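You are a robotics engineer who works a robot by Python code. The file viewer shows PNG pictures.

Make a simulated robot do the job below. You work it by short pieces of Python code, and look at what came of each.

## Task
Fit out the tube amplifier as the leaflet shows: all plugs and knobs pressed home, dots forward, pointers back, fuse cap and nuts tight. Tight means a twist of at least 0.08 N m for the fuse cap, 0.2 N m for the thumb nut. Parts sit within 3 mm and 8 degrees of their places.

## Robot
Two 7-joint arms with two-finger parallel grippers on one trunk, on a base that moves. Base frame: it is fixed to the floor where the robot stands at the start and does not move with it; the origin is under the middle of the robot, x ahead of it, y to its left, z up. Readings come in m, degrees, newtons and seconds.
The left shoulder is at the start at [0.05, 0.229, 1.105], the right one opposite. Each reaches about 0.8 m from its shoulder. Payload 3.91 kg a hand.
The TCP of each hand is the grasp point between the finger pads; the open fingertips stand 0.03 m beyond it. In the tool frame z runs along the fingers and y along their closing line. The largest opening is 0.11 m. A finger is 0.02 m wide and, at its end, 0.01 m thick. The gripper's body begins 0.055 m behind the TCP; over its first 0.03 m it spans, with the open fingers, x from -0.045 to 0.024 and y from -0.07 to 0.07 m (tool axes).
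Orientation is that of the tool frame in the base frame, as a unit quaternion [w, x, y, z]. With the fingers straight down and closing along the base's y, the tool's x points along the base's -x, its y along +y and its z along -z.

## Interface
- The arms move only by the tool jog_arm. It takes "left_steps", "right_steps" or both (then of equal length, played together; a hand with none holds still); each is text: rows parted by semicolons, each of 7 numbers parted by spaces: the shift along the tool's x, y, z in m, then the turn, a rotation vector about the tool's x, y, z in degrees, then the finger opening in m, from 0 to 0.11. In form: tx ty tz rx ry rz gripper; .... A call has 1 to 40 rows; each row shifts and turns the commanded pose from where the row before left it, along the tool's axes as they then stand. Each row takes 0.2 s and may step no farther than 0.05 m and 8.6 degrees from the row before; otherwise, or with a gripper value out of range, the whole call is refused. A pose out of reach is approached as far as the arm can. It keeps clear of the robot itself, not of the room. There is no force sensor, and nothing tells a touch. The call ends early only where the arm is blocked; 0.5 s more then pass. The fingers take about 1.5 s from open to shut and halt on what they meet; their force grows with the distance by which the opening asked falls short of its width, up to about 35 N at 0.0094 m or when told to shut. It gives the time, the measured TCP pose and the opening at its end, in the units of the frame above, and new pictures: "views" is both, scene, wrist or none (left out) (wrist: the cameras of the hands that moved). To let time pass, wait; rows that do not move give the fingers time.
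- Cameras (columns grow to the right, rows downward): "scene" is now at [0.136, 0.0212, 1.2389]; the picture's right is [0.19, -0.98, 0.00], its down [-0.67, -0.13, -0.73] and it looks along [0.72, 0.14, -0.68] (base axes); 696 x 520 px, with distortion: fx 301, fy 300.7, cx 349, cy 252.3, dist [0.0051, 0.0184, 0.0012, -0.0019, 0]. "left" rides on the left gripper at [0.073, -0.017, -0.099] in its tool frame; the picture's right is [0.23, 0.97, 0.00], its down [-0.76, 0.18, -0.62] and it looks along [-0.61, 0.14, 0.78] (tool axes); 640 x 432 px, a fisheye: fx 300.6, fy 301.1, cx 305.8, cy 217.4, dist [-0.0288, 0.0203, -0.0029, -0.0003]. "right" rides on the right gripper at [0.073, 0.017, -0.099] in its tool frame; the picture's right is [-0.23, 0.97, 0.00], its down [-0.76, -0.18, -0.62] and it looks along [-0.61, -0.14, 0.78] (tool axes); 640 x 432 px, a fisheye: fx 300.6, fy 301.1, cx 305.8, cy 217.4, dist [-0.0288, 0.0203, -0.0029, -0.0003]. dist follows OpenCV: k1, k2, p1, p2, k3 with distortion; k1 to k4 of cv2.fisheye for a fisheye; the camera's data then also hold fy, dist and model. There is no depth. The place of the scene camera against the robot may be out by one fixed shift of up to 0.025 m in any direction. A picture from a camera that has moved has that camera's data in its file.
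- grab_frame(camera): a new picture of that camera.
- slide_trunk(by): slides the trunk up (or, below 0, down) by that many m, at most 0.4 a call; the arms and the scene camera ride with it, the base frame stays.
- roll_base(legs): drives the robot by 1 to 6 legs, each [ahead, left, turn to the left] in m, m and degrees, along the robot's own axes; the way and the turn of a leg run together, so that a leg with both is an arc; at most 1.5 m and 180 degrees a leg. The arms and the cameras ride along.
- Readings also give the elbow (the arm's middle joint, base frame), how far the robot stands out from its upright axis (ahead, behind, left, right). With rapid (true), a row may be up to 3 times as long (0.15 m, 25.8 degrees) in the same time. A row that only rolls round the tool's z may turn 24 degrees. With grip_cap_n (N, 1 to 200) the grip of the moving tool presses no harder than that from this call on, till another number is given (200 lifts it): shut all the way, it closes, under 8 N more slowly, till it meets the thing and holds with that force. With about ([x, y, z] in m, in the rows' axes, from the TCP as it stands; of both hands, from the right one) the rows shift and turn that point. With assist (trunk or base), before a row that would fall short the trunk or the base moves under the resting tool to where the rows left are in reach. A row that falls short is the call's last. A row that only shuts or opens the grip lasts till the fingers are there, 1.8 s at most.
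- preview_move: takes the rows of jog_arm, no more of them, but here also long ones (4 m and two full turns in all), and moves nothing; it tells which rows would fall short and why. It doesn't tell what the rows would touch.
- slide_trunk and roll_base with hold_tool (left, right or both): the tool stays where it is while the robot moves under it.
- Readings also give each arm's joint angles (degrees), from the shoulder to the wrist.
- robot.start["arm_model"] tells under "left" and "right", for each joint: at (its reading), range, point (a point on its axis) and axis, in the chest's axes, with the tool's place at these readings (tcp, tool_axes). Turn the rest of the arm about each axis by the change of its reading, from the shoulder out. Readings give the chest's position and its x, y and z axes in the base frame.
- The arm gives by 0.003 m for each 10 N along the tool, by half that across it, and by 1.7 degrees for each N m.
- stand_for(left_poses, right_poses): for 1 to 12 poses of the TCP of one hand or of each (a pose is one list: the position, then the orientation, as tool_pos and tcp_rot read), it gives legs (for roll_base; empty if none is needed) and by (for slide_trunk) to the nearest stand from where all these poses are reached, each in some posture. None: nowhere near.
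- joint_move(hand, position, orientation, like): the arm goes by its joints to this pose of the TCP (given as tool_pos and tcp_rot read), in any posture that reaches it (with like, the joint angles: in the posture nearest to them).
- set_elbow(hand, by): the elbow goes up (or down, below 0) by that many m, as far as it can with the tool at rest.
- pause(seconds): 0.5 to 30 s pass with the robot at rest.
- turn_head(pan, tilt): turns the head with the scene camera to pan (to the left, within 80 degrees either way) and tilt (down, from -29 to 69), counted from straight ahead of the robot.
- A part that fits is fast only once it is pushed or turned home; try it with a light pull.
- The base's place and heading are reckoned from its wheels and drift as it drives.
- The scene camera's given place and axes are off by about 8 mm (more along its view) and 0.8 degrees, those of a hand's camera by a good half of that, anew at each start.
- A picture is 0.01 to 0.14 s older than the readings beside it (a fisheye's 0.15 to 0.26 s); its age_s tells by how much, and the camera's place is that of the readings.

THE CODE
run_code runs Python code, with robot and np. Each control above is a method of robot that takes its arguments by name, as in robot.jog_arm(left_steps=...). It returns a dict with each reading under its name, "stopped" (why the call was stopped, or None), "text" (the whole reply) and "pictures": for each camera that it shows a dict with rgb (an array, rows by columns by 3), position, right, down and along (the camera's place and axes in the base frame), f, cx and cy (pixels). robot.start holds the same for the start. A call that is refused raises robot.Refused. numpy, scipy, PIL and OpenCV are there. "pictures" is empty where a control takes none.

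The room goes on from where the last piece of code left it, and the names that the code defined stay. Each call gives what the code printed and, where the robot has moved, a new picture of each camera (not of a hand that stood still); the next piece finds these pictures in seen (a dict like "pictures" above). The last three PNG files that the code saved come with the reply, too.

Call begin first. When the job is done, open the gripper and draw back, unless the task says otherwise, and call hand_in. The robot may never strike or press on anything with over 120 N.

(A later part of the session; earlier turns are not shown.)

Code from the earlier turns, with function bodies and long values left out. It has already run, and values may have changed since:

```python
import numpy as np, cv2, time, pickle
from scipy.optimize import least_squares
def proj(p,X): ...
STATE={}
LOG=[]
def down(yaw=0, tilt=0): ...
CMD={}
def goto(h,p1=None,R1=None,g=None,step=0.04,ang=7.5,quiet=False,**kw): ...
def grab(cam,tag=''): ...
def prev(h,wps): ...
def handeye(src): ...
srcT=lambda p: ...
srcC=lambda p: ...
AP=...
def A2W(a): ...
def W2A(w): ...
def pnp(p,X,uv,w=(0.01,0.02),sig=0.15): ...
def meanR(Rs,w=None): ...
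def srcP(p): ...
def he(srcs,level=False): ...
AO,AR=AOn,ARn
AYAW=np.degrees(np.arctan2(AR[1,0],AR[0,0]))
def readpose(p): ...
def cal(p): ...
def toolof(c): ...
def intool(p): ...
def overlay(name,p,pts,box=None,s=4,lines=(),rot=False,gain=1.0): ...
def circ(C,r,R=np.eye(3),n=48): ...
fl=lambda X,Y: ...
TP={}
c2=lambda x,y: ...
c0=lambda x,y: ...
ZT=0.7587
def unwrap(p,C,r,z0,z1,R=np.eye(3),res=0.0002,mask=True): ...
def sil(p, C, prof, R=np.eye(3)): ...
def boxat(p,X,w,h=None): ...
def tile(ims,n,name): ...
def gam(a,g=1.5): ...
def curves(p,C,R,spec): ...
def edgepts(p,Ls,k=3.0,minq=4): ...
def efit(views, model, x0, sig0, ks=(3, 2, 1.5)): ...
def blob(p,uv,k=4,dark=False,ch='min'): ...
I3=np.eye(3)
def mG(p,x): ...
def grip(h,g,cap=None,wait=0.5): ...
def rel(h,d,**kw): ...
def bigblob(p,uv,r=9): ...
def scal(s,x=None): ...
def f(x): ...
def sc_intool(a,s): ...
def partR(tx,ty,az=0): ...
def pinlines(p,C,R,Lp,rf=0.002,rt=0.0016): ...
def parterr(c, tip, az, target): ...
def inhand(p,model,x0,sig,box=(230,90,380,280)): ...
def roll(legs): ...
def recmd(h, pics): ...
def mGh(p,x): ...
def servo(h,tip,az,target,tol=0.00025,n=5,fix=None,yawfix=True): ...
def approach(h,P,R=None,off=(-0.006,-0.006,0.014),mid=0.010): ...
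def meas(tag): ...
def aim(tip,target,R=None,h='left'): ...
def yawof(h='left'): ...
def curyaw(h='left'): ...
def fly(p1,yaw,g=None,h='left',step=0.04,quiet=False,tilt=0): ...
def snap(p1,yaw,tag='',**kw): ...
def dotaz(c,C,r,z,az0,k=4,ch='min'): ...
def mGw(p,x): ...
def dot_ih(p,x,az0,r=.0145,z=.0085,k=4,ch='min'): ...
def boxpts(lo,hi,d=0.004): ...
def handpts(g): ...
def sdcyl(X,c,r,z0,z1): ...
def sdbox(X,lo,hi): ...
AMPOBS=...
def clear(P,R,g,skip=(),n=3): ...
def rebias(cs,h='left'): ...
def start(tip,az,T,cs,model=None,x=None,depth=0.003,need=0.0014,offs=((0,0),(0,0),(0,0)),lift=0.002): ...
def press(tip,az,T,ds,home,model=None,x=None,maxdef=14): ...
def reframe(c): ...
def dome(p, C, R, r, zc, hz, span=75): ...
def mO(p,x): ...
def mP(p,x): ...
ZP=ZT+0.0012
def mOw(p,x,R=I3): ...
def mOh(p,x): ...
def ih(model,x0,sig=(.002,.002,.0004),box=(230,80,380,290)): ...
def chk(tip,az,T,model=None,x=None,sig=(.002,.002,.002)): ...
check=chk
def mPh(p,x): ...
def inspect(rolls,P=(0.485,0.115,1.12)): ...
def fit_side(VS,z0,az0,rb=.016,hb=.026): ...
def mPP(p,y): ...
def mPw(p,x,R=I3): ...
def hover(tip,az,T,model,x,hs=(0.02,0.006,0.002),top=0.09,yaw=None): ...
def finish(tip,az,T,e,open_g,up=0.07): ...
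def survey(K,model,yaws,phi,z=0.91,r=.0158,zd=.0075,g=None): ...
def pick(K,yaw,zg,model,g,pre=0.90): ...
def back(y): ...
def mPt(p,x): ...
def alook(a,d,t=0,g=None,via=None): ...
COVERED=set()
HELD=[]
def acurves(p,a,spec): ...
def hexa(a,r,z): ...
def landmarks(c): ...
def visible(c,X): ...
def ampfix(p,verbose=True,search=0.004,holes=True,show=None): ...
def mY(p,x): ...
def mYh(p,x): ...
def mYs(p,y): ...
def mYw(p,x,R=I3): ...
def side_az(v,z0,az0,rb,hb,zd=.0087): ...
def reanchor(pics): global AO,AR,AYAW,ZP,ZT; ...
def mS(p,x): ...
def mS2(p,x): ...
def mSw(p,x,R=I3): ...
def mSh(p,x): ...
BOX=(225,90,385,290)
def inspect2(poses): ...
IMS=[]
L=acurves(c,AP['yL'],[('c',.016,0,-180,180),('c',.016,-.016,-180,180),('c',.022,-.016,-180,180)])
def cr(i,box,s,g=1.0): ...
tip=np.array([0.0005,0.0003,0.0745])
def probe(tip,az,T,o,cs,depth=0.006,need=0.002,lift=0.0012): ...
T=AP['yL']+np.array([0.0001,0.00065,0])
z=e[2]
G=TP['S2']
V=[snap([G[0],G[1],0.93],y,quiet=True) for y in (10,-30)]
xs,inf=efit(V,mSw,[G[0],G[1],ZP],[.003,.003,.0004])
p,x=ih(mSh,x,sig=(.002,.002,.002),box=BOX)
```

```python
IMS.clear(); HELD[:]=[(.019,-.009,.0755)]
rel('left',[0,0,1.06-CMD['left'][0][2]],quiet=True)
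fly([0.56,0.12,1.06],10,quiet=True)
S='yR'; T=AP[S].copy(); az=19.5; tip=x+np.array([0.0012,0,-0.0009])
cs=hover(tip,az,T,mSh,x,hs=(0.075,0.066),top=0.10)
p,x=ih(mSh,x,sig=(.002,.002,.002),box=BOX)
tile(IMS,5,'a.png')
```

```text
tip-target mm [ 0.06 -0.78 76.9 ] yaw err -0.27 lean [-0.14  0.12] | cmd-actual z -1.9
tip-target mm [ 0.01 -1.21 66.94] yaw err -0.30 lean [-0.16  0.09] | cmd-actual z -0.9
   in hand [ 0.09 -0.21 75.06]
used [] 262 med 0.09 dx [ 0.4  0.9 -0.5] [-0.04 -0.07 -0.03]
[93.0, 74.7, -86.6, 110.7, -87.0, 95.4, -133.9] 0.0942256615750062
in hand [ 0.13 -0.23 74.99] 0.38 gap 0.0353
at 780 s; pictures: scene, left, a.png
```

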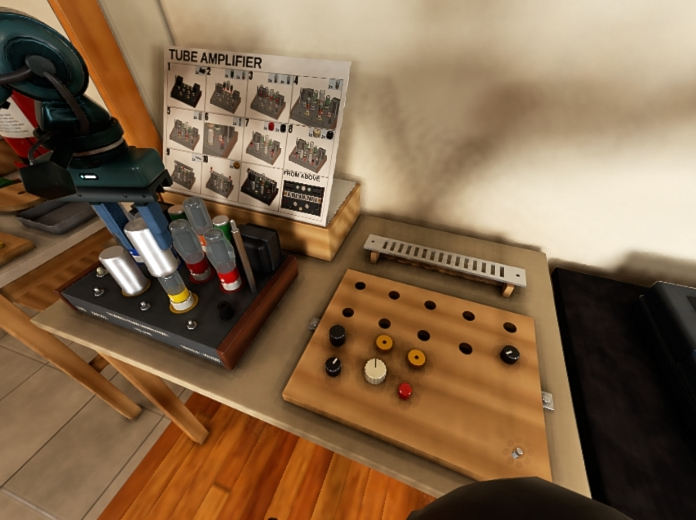

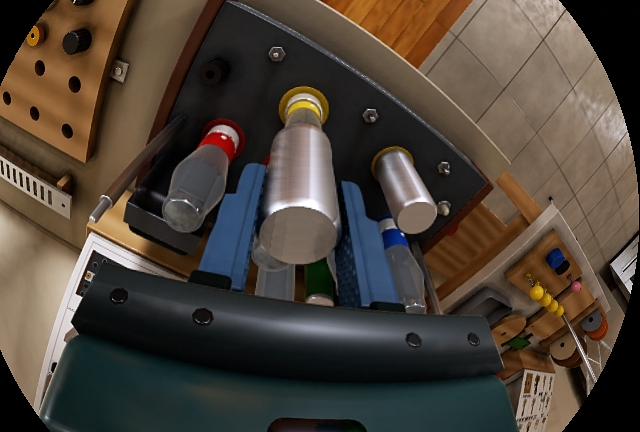

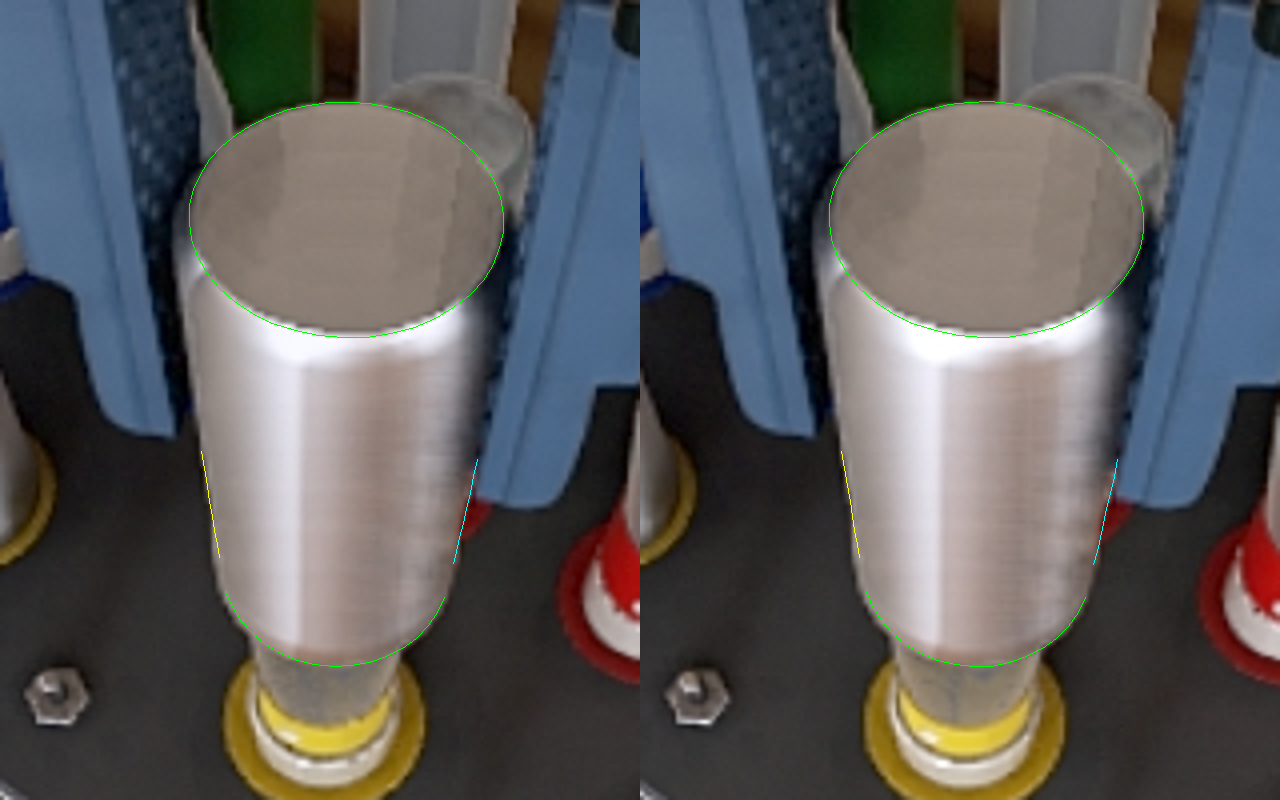

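```python
IMS.clear(); tip=x+np.array([0.0012,-0.0001,-0.0009]); rebias(cs); COVERED.add('yR')
for hh in (0.055,0.04,0.022,0.012,0.004):
    goto('left',aim(tip,T+[0,0,hh]),step=0.006,quiet=True); p,c,e=check(tip,az,T); cs.append(c)
    assert e[2]-hh<0.0025
    rebias(cs[-3:]) if False else None
rebias(cs[-5:])
p,x2=ih(mSh,x,sig=(.002,.002,.002),box=BOX)
cs=cs[-5:]
ok,e=probe(tip,az,T,(0,0),cs,depth=0.005)
```

```text
rebias [-0.29 -0.83  1.42]
tip-target mm [ 0.45  0.02 54.29] yaw err -0.31 lean [-0.11  0.11] | cmd-actual z 0.7
tip-target mm [ 0.49 -0.01 39.07] yaw err -0.27 lean [-0.14  0.14] | cmd-actual z 0.9
tip-target mm [ 0.29  0.43 21.26] yaw err -0.24 lean [-0.09  0.18] | cmd-actual z 0.7
tip-target mm [ 0.6   0.6  11.55] yaw err -0.27 lean [-0.18  0.15] | cmd-actual z 0.5
tip-target mm [0.67 0.4  3.01] yaw err -0.27 lean [-0.15  0.18] | cmd-actual z 1.0
rebias [ 0.41  0.42 -0.77]
in hand [-0.07 -0.12 75.19] 0.39 gap 0.0353
tip-target mm [0.74 0.46 1.9 ] yaw err -0.26 lean [-0.14  0.15] | cmd-actual z -0.7
tip-target mm [1.32 0.21 0.7 ] yaw err -0.35 lean [-0.25 -0.09] | cmd-actual z -5.7
  => at [1.32 0.21 0.7 ] dlean [-0.12 -0.25]
at 792 s; pictures: scene, left
```

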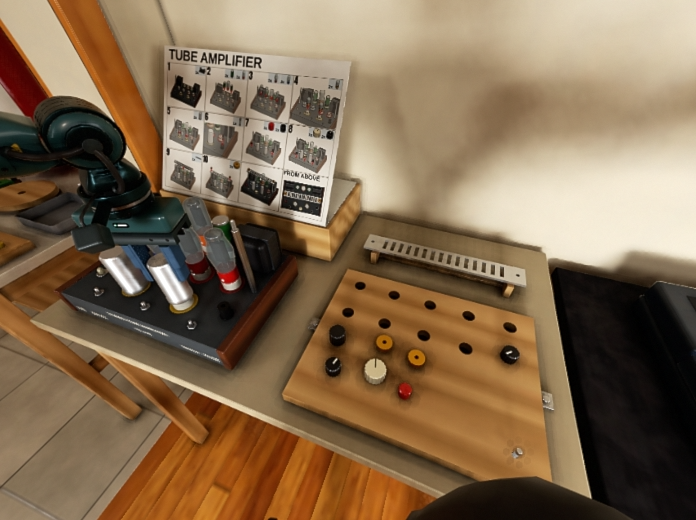

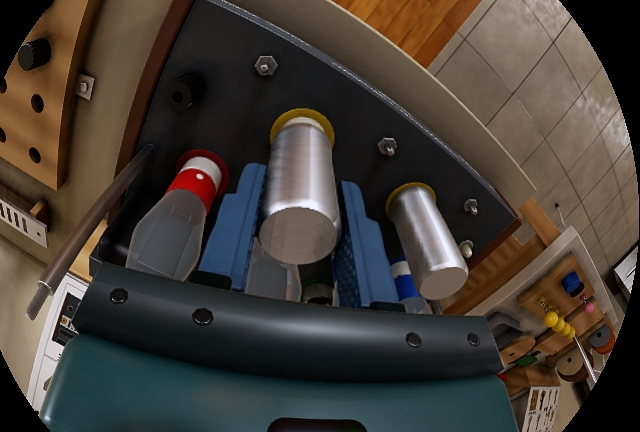

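```python
for o in [(-0.7,0.0),(-0.9,0.4),(-0.5,-0.3)]:
    ok,e=probe(tip,az,T,o,cs,depth=0.004,lift=0.002)
    if ok: break
print(ok)
```

```text
tip-target mm [-0.49  0.27  2.31] yaw err -0.26 lean [-0.12  0.12] | cmd-actual z -0.3
tip-target mm [0.63 0.18 0.48] yaw err -0.27 lean [-0.23  0.02] | cmd-actual z -4.5
  => at [0.63 0.18 0.48] dlean [-0.11 -0.11]
tip-target mm [-0.58 -0.25  2.57] yaw err -0.29 lean [-0.14  0.16] | cmd-actual z -0.6
tip-target mm [-0.77  0.08 -4.17] yaw err -0.27 lean [-0.14  0.17] | cmd-actual z 0.2
  => at [-0.77  0.08 -4.17] dlean [0.01 0.01]
True
at 799 s; pictures: scene, left
```

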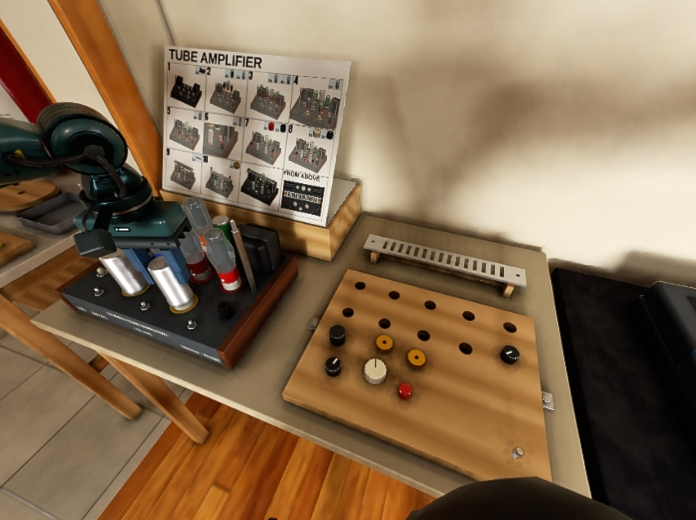

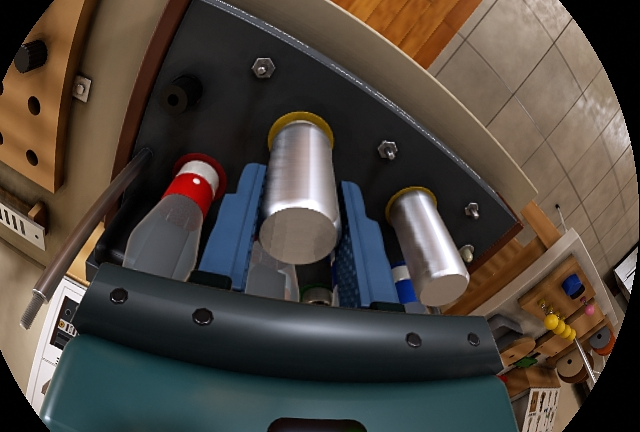

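```python
IMS.clear(); T=AP['yR']+np.array([-0.0008,0.0002,0])
e=press(tip,az,T,[9,13,16,19,21,23.5],17,mSh,x,maxdef=7.8)
```

```text
tip-target mm [ 0.36 -0.28 -8.53] yaw err -0.29 lean [-0.1   0.14] | cmd-actual z -0.5
   in hand [ 1.48 -0.42 73.81]
tip-target mm [  0.43  -0.37 -12.43] yaw err -0.24 lean [-0.2   0.14] | cmd-actual z -0.6
   in hand [ 1.61 -0.61 73.54]
tip-target mm [ -0.27  -1.02 -15.13] yaw err -0.39 lean [-0.19  0.07] | cmd-actual z -0.9
   in hand [ 1.01 -0.26 74.23]
tip-target mm [ -0.3   -0.95 -14.97] yaw err -0.41 lean [-0.22  0.05] | cmd-actual z -4.0
   in hand [ 1.34 -0.28 74.01]
tip-target mm [ -0.27  -0.93 -15.01] yaw err -0.45 lean [-0.22  0.04] | cmd-actual z -6.0
   in hand [ 1.49 -0.27 73.9 ]
tip-target mm [ -0.23  -0.92 -14.96] yaw err -0.55 lean [-0.24  0.12] | cmd-actual z -8.5
   in hand [ 1.52 -0.28 73.86]
at 807 s; pictures: scene, left
```

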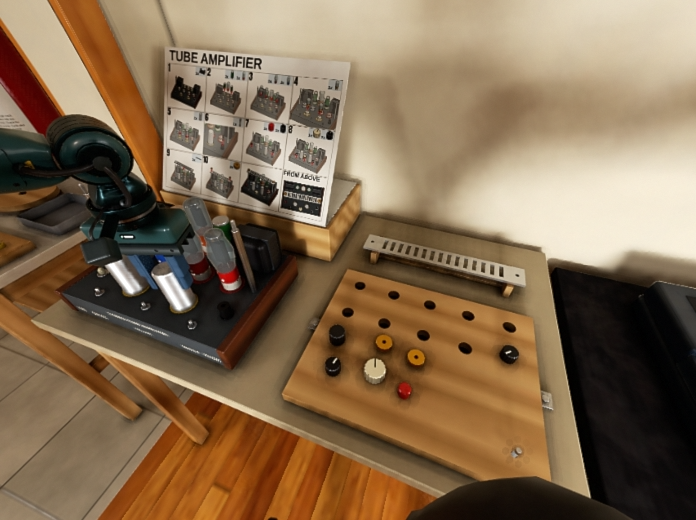

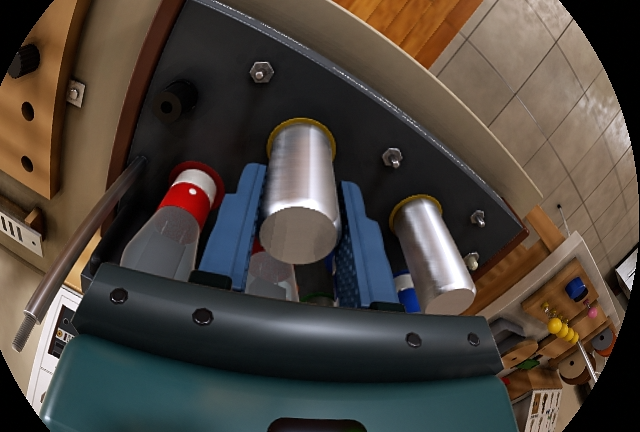

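```python
finish(tip,az,T,e,0.048); AMPOBS['yR']=(AP['yR'][:2],[(.0193,-.016,.067)]); HELD.clear()
rel('left',[0,0,1.03-CMD['left'][0][2]],quiet=True)
c=alook([-110,-60,130],20,20,g=0.07)
L=[]
for n in('yL','yR'): L+=acurves(c,AP[n],[('c',.0161,-.016+.0826,-180,180),('c',.0183,-.016,-80,80)])
overlay('a.png',c,[],(100,20,540,300),3,lines=L,rot=True,gain=1.4)
```

```text
tip-target mm [  0.39  -0.52 -13.01] yaw err -0.40 lean [-0.15  0.14] | cmd-actual z 0.5
PULL moved 1.95 mm
Traceback (most recent call last):
  File "code115", line 1, in <module>
    finish(tip,az,T,e,0.048); AMPOBS['yR']=(AP['yR'][:2],[(.0193,-.016,.067)]); HELD.clear()
    ~~~~~~^^^^^^^^^^^^^^^^^^
  File "code66", line 7, in finish
    if e2[2]-z>0.0008: raise Short()
                       ^^^^^^^^^^^^^
Short
at 809 s; pictures: scene, left
```

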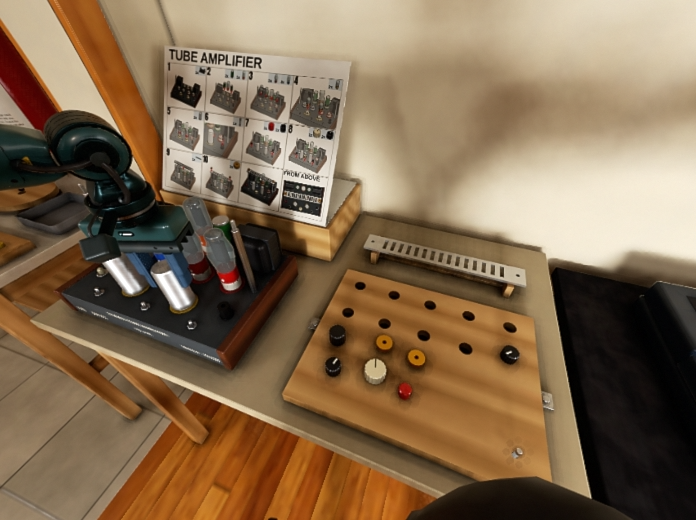

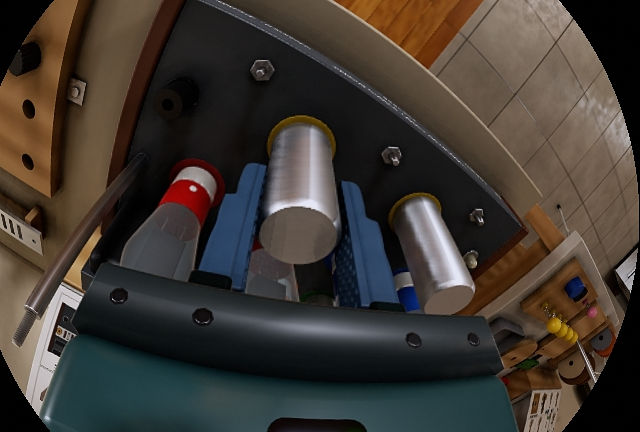

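```python
qs=[q for q in LOG[-14:] if q['cam']=='left']
print([(q['i'],round(q['gap'],4)) for q in qs])
p=grab('left'); qs=[LOG[-7],LOG[-5],LOG[-3],p]
ims=[]
for q in qs:
    v=intool(q); xx,inf=efit([v],mSh,[0.0008,-0.0002,0.0745],(.002,.002,.002)); print(q['i'],(xx*1000).round(2),inf['med'])
    ims.append(overlay(None,q,[],(245,100,355,280),4,rot=True,gain=1.4))
tile(ims,4,'a.png')
```

```text
[(359, 0.0353), (360, 0.0353), (361, 0.0356), (362, 0.0356), (363, 0.0356), (364, 0.0356), (365, 0.0356), (366, 0.0356), (367, 0.0356), (368, 0.0356), (369, 0.0356), (370, 0.0353), (371, 0.0353), (372, 0.0353)]
367 [ 1.62 -0.61 73.52] 0.26
369 [ 1.32 -0.25 74.04] 0.34
371 [ 1.55 -0.29 73.83] 0.3
373 [ 1.12 -0.23 74.28] 0.3
at 809 s; pictures: a.png
```

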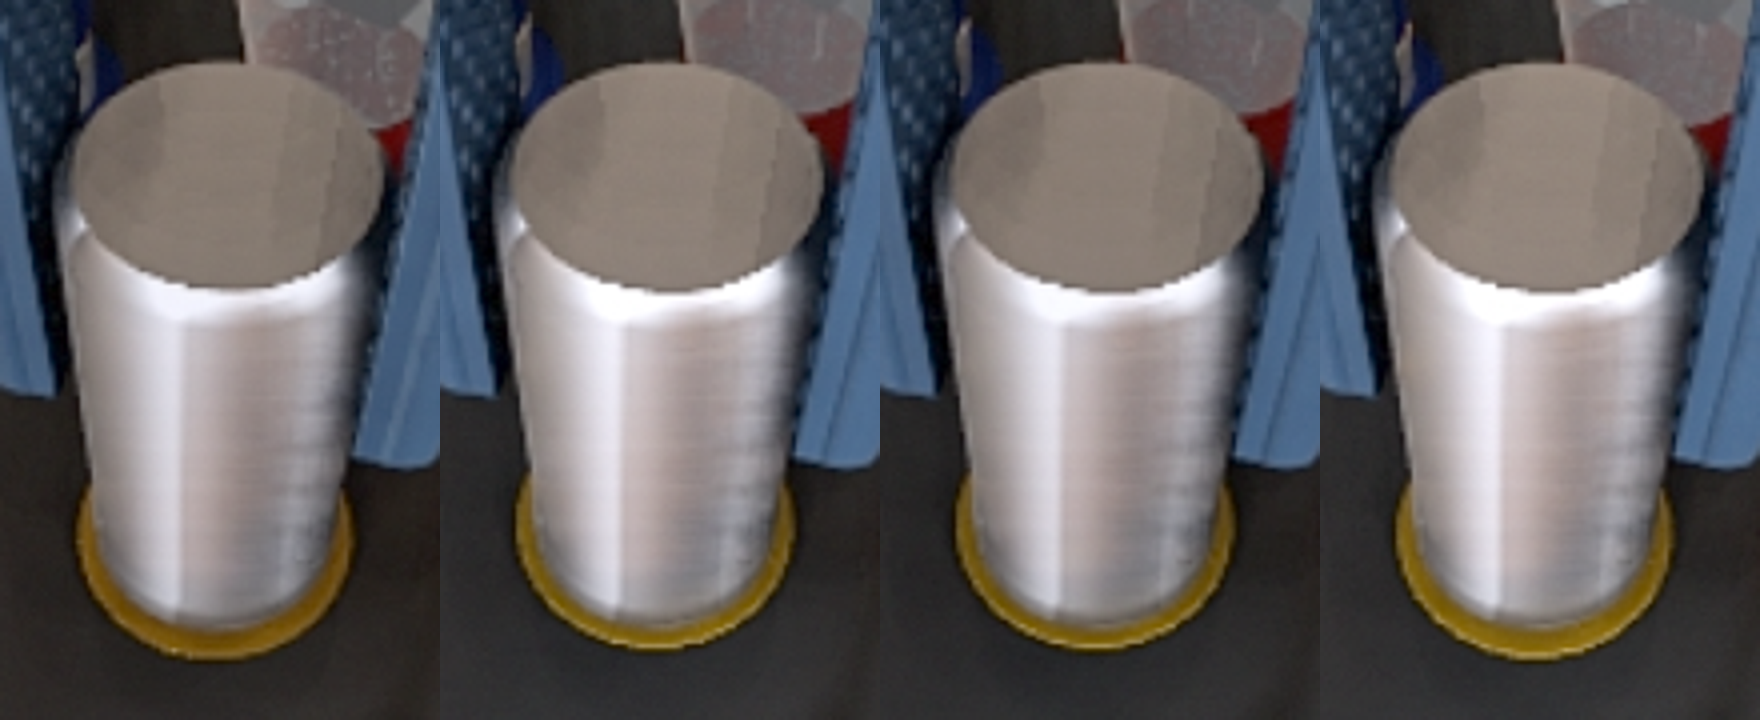

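```python
T=AP['yR']+np.array([-0.0009,-0.0005,0])
e=press(tip,az,T,[14,15,16,17,19,22,25],17,None,x,maxdef=11)
```

```text
tip-target mm [  0.42  -0.68 -13.3 ] yaw err -0.29 lean [-0.1   0.15] | cmd-actual z -0.7
tip-target mm [  0.44  -0.63 -14.38] yaw err -0.26 lean [-0.17  0.17] | cmd-actual z -0.6
tip-target mm [  0.42  -0.67 -15.39] yaw err -0.21 lean [-0.19  0.11] | cmd-actual z -0.6
tip-target mm [  0.39  -0.61 -15.24] yaw err -0.26 lean [-0.27  0.06] | cmd-actual z -1.8
tip-target mm [  0.42  -0.61 -15.27] yaw err -0.25 lean [-0.27  0.03] | cmd-actual z -3.7
tip-target mm [  0.49  -0.61 -15.27] yaw err -0.34 lean [-0.3   0.11] | cmd-actual z -6.7
tip-target mm [  0.69  -0.53 -15.34] yaw err -0.38 lean [-0.38  0.03] | cmd-actual z -9.7
at 817 s; pictures: scene, left
```

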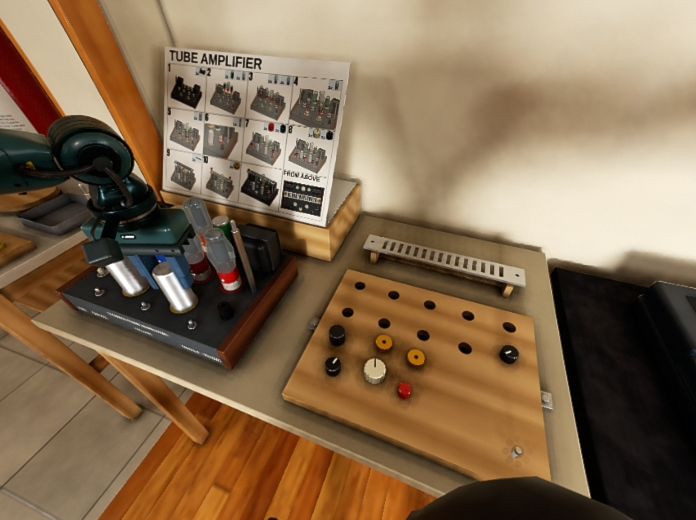

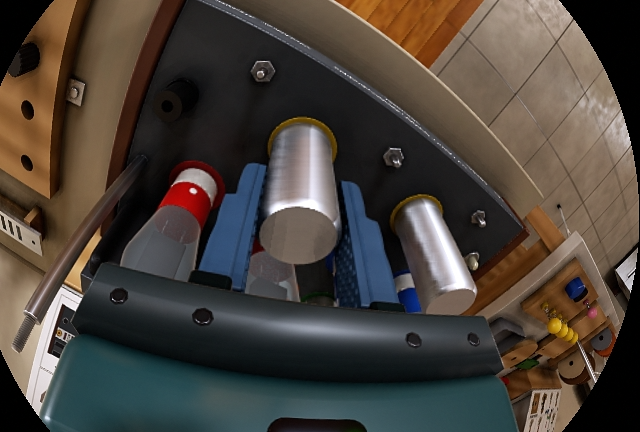

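```python
z=e[2]
for dz in (0.0,0.001,0.0017,0.0024):
    goto('left',aim(tip,T+[0.0003,-0.0005,z+dz]),step=0.002,quiet=True,tol=22); p,c,e2=check(tip,az,T); print('pull',dz,'moved %.2f'%((e2[2]-z)*1000))
    if e2[2]-z>0.0008: break
```

```text
tip-target mm [  0.52  -0.67 -15.31] yaw err -0.25 lean [-0.1   0.14] | cmd-actual z -0.0
pull 0.0 moved 0.03
tip-target mm [  0.61  -0.69 -14.19] yaw err -0.26 lean [-0.15  0.12] | cmd-actual z -0.2
pull 0.001 moved 1.15
at 819 s; pictures: scene
```

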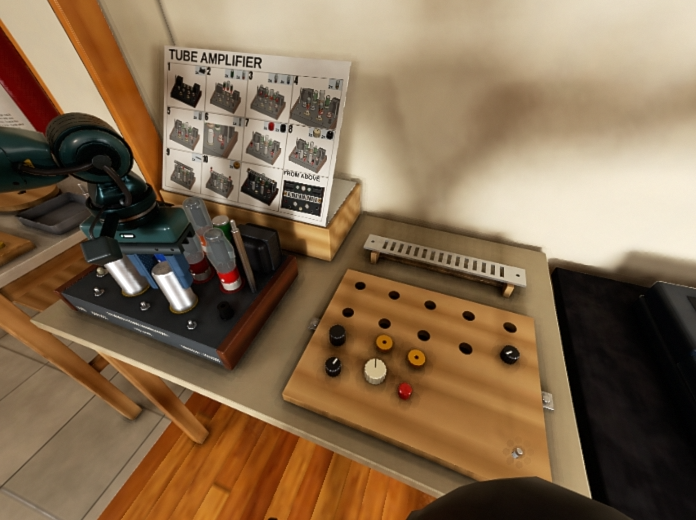

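```python
goto('left',aim(tip,T+[0.0003,-0.0005,z-0.0008]),step=0.002,quiet=True,tol=22)
grip('left',0.048,wait=1.0); rel('left',[0,0,0.07],step=0.012,quiet=True)
AMPOBS['yR']=(AP['yR'][:2],[(.0193,-.016,.067)]); HELD.clear()
rel('left',[0,0,1.0-CMD['left'][0][2]],quiet=True)
VS=[alook([-75,-10,150],20,0,g=0.1),alook([-70,0,150],60,0,g=0.1),alook([-70,0,125],15,25,g=0.1)]
mTop=lambda p,x:curves(p,A2W(x[:3]),AR,[('c',x[3],0,-180,180)])
for n in('yL','yR'):
    xx,inf=efit(VS,mTop,np.r_[AP[n][:2],0.0666,0.0161],[.002,.002,.002,.001]); print(n,(xx*1000).round(2),inf['med'],(inf['sd']*1000).round(2))
tile([overlay(None,c,[],boxat(c,A2W([-.064,0,.03]),300,200),3,rot=True,gain=1.4) for c in VS],2,'a.png')
```

```text
gap 0.0474
used [] 328 med 0.15 dx [ 0.5  0.5 -0.8] [-0.07 -0.02 -0.06]
used [] 224 med 0.18 dx [0.  0.4 0.3] [-0.03  0.   -0.02]
used [] 326 med 0.10 dx [-0.1  0.8 -0.9] [-0.05  0.02 -0.07]
yL [-63.34  52.56  65.96  16.05] 0.22 [0.09 0.13 0.16 0.04]
yR [-63.17 -52.47  65.9   16.04] 0.24 [0.08 0.05 0.13 0.03]
at 830 s; pictures: scene, left, a.png
```

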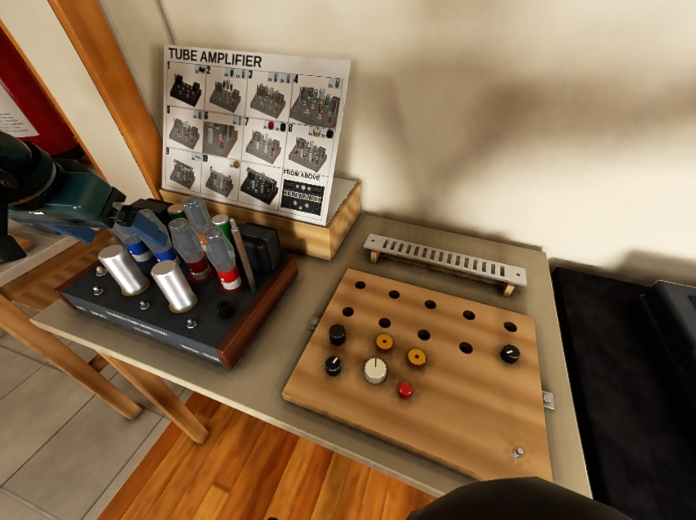

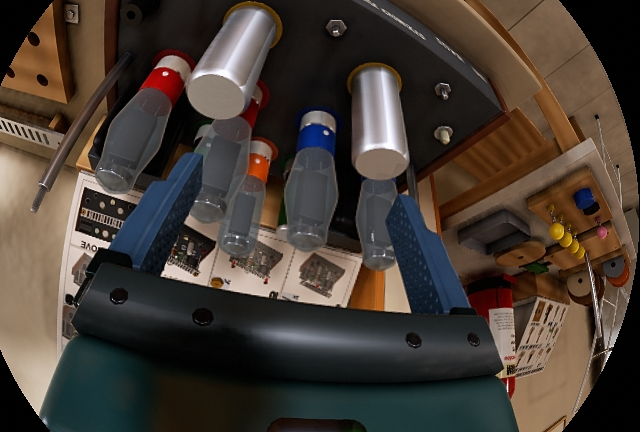

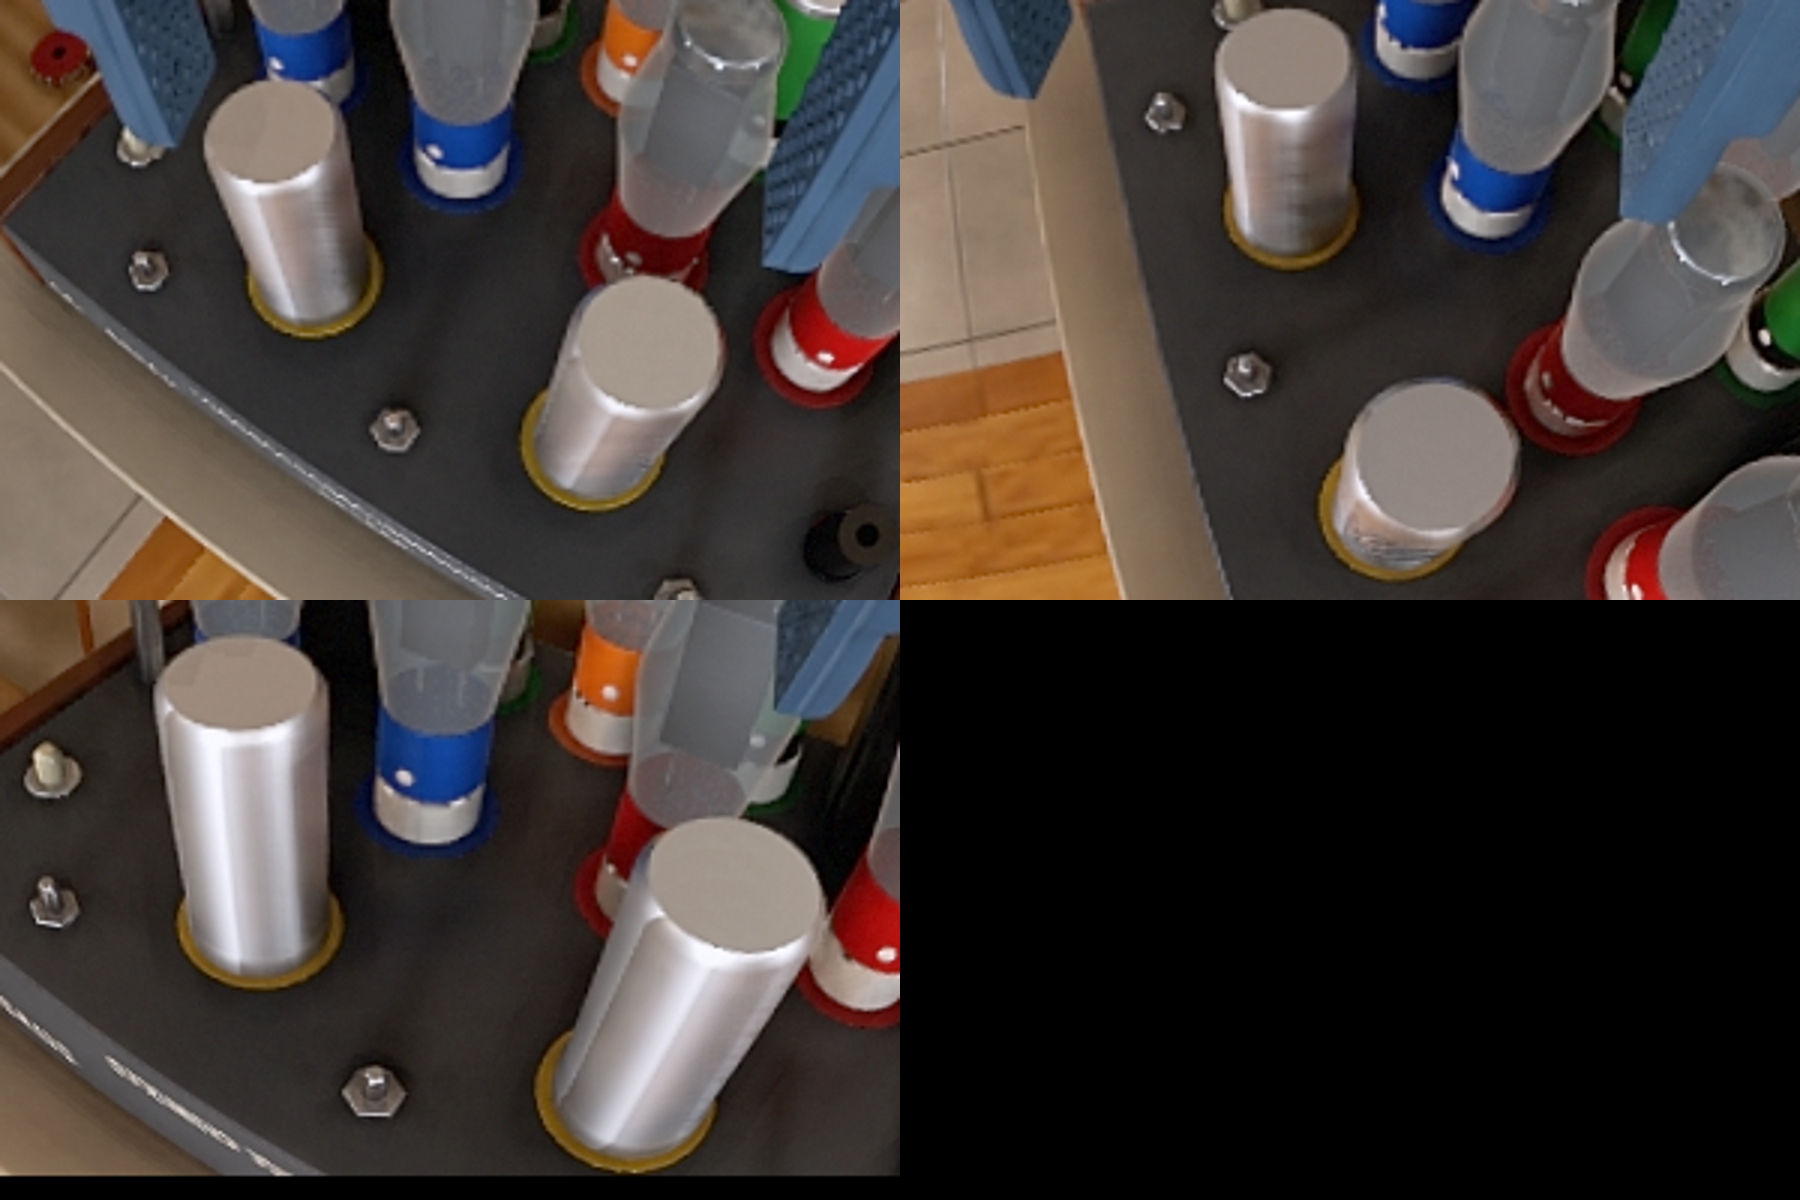

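```python
R=down(AYAW+19.5); T=AP['yL']+[0.0004,0.0004,0]; tip=np.array([0,0.0001,0.0])
goto('left',aim(tip,T+[0,0,0.13],R),R,g=0.05,quiet=True,step=0.025)
goto('left',aim(tip,T+[0,0,0.061]),quiet=True,step=0.012); p,c,e=check(tip,19.5,T+[0,0,0.061]); rebias([c])
goto('left',aim(tip,T+[0,0,0.061]),quiet=True,step=0.012); 
grip('left',0.0,cap=35,wait=1.2); HELD[:]=[(.019,-.006,.077)]
p,c,e=check(tip,19.5,T+[0,0,0.061]); z=e[2]
for dz in (0.0012,0.0024):
    goto('left',aim(tip,T+[0,0,0.061+z+dz]),step=0.002,quiet=True,tol=22); p,c,e2=check(tip,19.5,T+[0,0,0.061]); print('pull',dz,'moved %.2f'%((e2[2]-z)*1000))
    if e2[2]-z>0.0008: break
```

```text
tip-target mm [ 0.58 -0.11  0.23] yaw err -0.25 lean [ 0.03 -0.1 ] | cmd-actual z -0.2
rebias [ 0.55 -0.21  0.23]
gap 0.0367
tip-target mm [0.43 0.08 0.14] yaw err -0.23 lean [ 0.   -0.03] | cmd-actual z -0.1
tip-target mm [0.44 0.16 0.13] yaw err -0.23 lean [0.01 0.03] | cmd-actual z 1.2
pull 0.0012 moved -0.01
tip-target mm [0.45 0.14 0.15] yaw err -0.23 lean [0.02 0.01] | cmd-actual z 2.4
pull 0.0024 moved 0.01
at 838 s; pictures: scene, left
```

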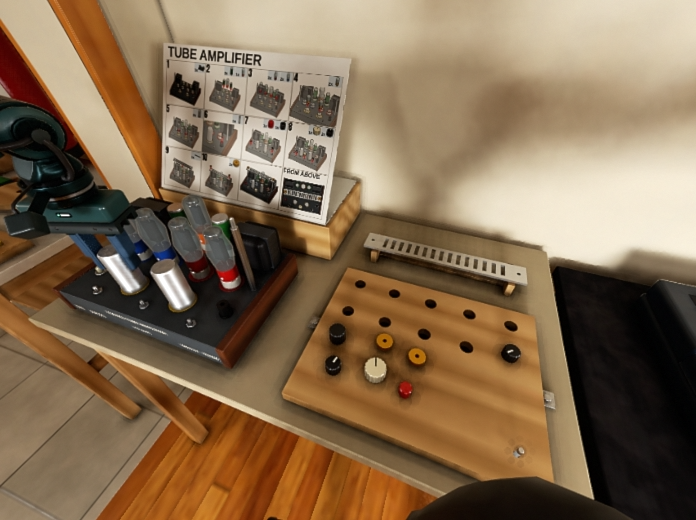

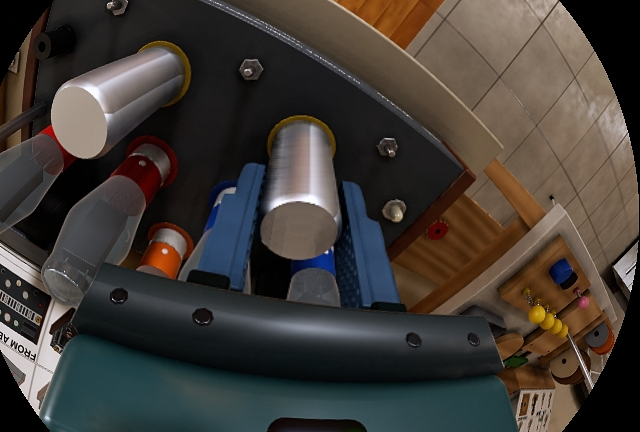

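```python
goto('left',aim(tip,T+[0,0,0.061+z]),step=0.002,quiet=True,tol=22); grip('left',0.048,wait=1.0); HELD.clear(); rel('left',[0,0,0.075],step=0.012,quiet=True)
T=AP['yR']+[0.0003,-0.0003,0.061]
goto('left',aim(tip,T+[0,0,0.075]),quiet=True,step=0.025)
goto('left',aim(tip,T),quiet=True,step=0.012); p,c,e=check(tip,19.5,T); rebias([c])
goto('left',aim(tip,T),quiet=True,step=0.012); p,c,e=check(tip,19.5,T)
grip('left',0.0,cap=35,wait=1.2); HELD[:]=[(.019,-.006,.077)]
p,c,e=check(tip,19.5,T); z=e[2]
for dz in (0.0012,0.0022):
    goto('left',aim(tip,T+[0,0,z+dz]),step=0.002,quiet=True,tol=22); p,c,e2=check(tip,19.5,T); print('pull',dz,'moved %.2f'%((e2[2]-z)*1000))
    if e2[2]-z>0.0008: break
```

```text
gap 0.0477
tip-target mm [0.11 0.13 0.85] yaw err -0.23 lean [-0.13 -0.03] | cmd-actual z -0.8
rebias [0.13 0.11 0.85]
tip-target mm [-0.03  0.15 -0.1 ] yaw err -0.22 lean [-0.14 -0.02] | cmd-actual z 0.1
gap 0.0354
tip-target mm [-0.02  0.09 -0.15] yaw err -0.23 lean [-0.17 -0.01] | cmd-actual z 0.2
tip-target mm [-0.5  -0.56  0.61] yaw err -0.22 lean [-0.23 -0.24] | cmd-actual z 0.4
pull 0.0012 moved 0.76
tip-target mm [-0.34 -0.41  1.44] yaw err -0.25 lean [-0.17 -0.11] | cmd-actual z 0.6
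pull 0.0022 moved 1.59
at 851 s; pictures: scene, left
```

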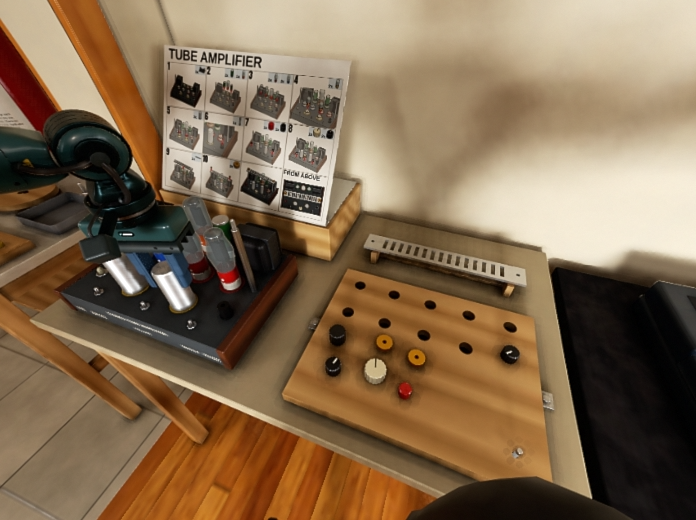

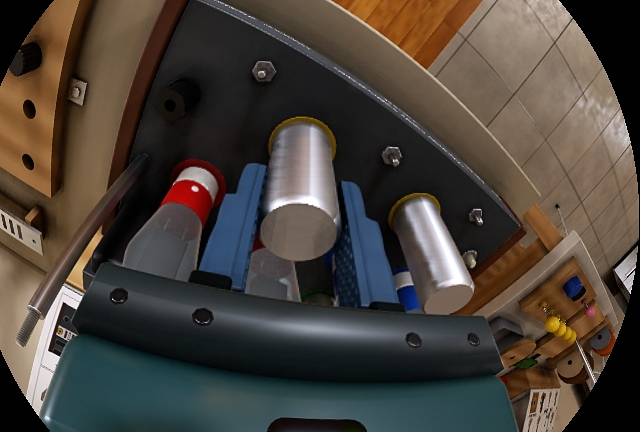

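```python
z0=-0.00015
def mv(dz,dyaw=0,o=(0,0),step=0.002):
    R=down(AYAW+19.5+dyaw); goto('left',aim(tip,T+[o[0]/1000,o[1]/1000,z0+dz/1000],R),R,step=step,quiet=True,tol=22); p,c,e=check(tip,19.5+dyaw,T+[0,0,z0]); return e*1000
mv(9,0,(0.2,0.3))
for d in (3,1.5,0,-2,-5,-8): mv(d,0,(0.2,0.3),step=0.0015)
e=mv(2,0,(0.2,0.3))
```

```text
tip-target mm [0.42 0.59 8.39] yaw err -0.25 lean [-0.03 -0.  ] | cmd-actual z 0.6
tip-target mm [0.34 0.53 3.29] yaw err -0.24 lean [-0.1  -0.05] | cmd-actual z -0.3
tip-target mm [0.2  0.54 1.15] yaw err -0.21 lean [-0.16 -0.04] | cmd-actual z 0.4
tip-target mm [0.22 0.55 0.05] yaw err -0.22 lean [-0.17 -0.04] | cmd-actual z -0.1
tip-target mm [-0.39  0.53  0.28] yaw err -0.27 lean [-0.15  0.06] | cmd-actual z -2.3
tip-target mm [-0.3   0.49  0.28] yaw err -0.34 lean [-0.11  0.03] | cmd-actual z -5.3
tip-target mm [-0.26  0.43  0.2 ] yaw err -0.39 lean [-0.16 -0.07] | cmd-actual z -8.2
tip-target mm [-0.33  0.48  0.22] yaw err -0.46 lean [-0.22 -0.05] | cmd-actual z 1.8
at 861 s; pictures: scene
```

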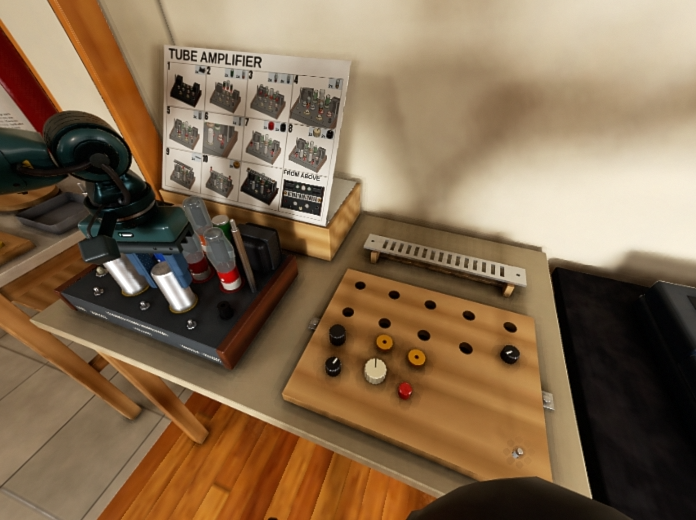

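```python
e=mv(0,0,(-0.3,0.45))
grip('left',0.048,wait=1.0); HELD.clear(); rel('left',[0,0,0.075],step=0.012,quiet=True)
rel('left',[0,0,1.05-CMD['left'][0][2]],quiet=True)
fly([0.56,0.12,1.05],0,quiet=True)
F=np.array([0.5025,-0.135,ZT+0.015])
VF=[snap([F[0],F[1],0.88],-30,quiet=True),snap([F[0]+0.0,F[1],0.83],-30,quiet=True),snap([F[0],F[1],0.83],-75,quiet=True),snap([F[0],F[1],0.83],10,quiet=True)]
print(STATE['left_joint angles'])
tile([overlay(None,c,[],boxat(c,F,70),8,rot=True,gain=1.2) for c in VF],2,'a.png')
```

```text
tip-target mm [-0.35  0.44  0.18] yaw err -0.53 lean [-0.24 -0.05] | cmd-actual z -0.2
gap 0.0483
[83.1, -13.7, -100.3, 89.6, -96.5, 81.4, -65.7]
at 879 s; pictures: scene, left, a.png
```

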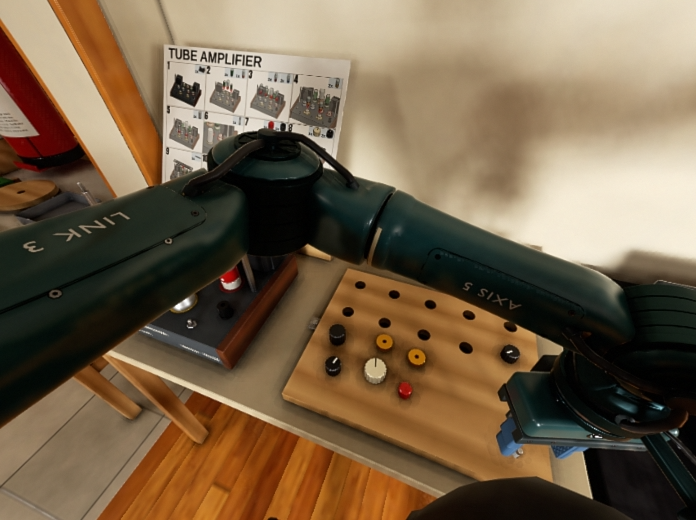

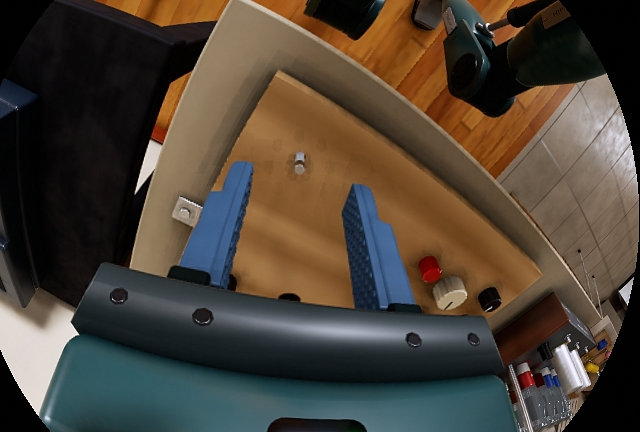

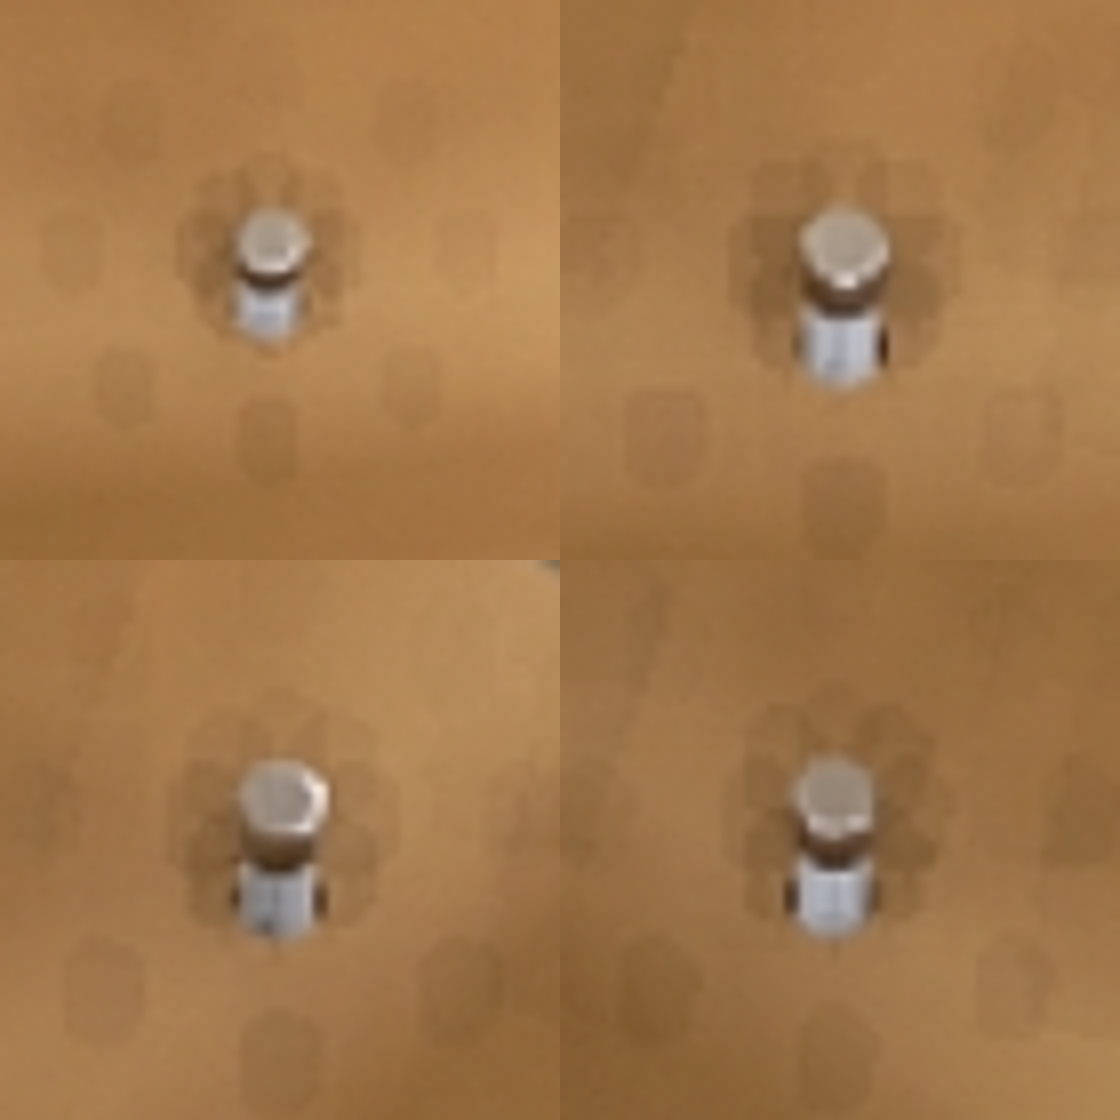

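```python
u=[]
pix=[(270,243),(843-560,247),(281,799-560),(835-560,797-560)]
for c,(a,b) in zip(VF,pix):
    bx=boxat(c,F,70); u.append(np.array([bx[2]-a/8-0.5,bx[3]-b/8-0.5]))
s=least_squares(lambda X:np.concatenate([proj(c,X)[0]-q for c,q in zip(VF,u)]),F,x_scale=0.001); print(s.x,s.fun.round(2),s.x[2]-ZT)
mF0=lambda p,x:curves(p,x[:3],I3,[('c',x[3],-0.0003,80,280),('s',x[3],-0.001,x[3],-0.005),('s',x[4],-0.008,x[4],-0.013),('c',x[4],ZT-x[2],-50,50)])
xf,inf=efit(VF[1:],mF0,np.r_[s.x,0.0031,0.0029],[.001,.001,.001,.0005,.0005],ks=(1.5,1.2)); print((xf*1000).round(2),inf['med'],(xf[2]-ZT)*1000)
tile([overlay(None,c,[],boxat(c,F,50),10,rot=True,gain=1.2,lines=mF0(c,xf)) for c in VF],4,'a.png')
```

```text
[ 0.5022 -0.1353  0.7787] [-0.6  -1.15  0.9   0.64  0.21  0.43 -0.14 -0.35] 0.02046259579280507
[ 502.08 -135.77  778.21    3.04    2.53] 0.34 20.013806036644933
at 879 s; pictures: a.png
```

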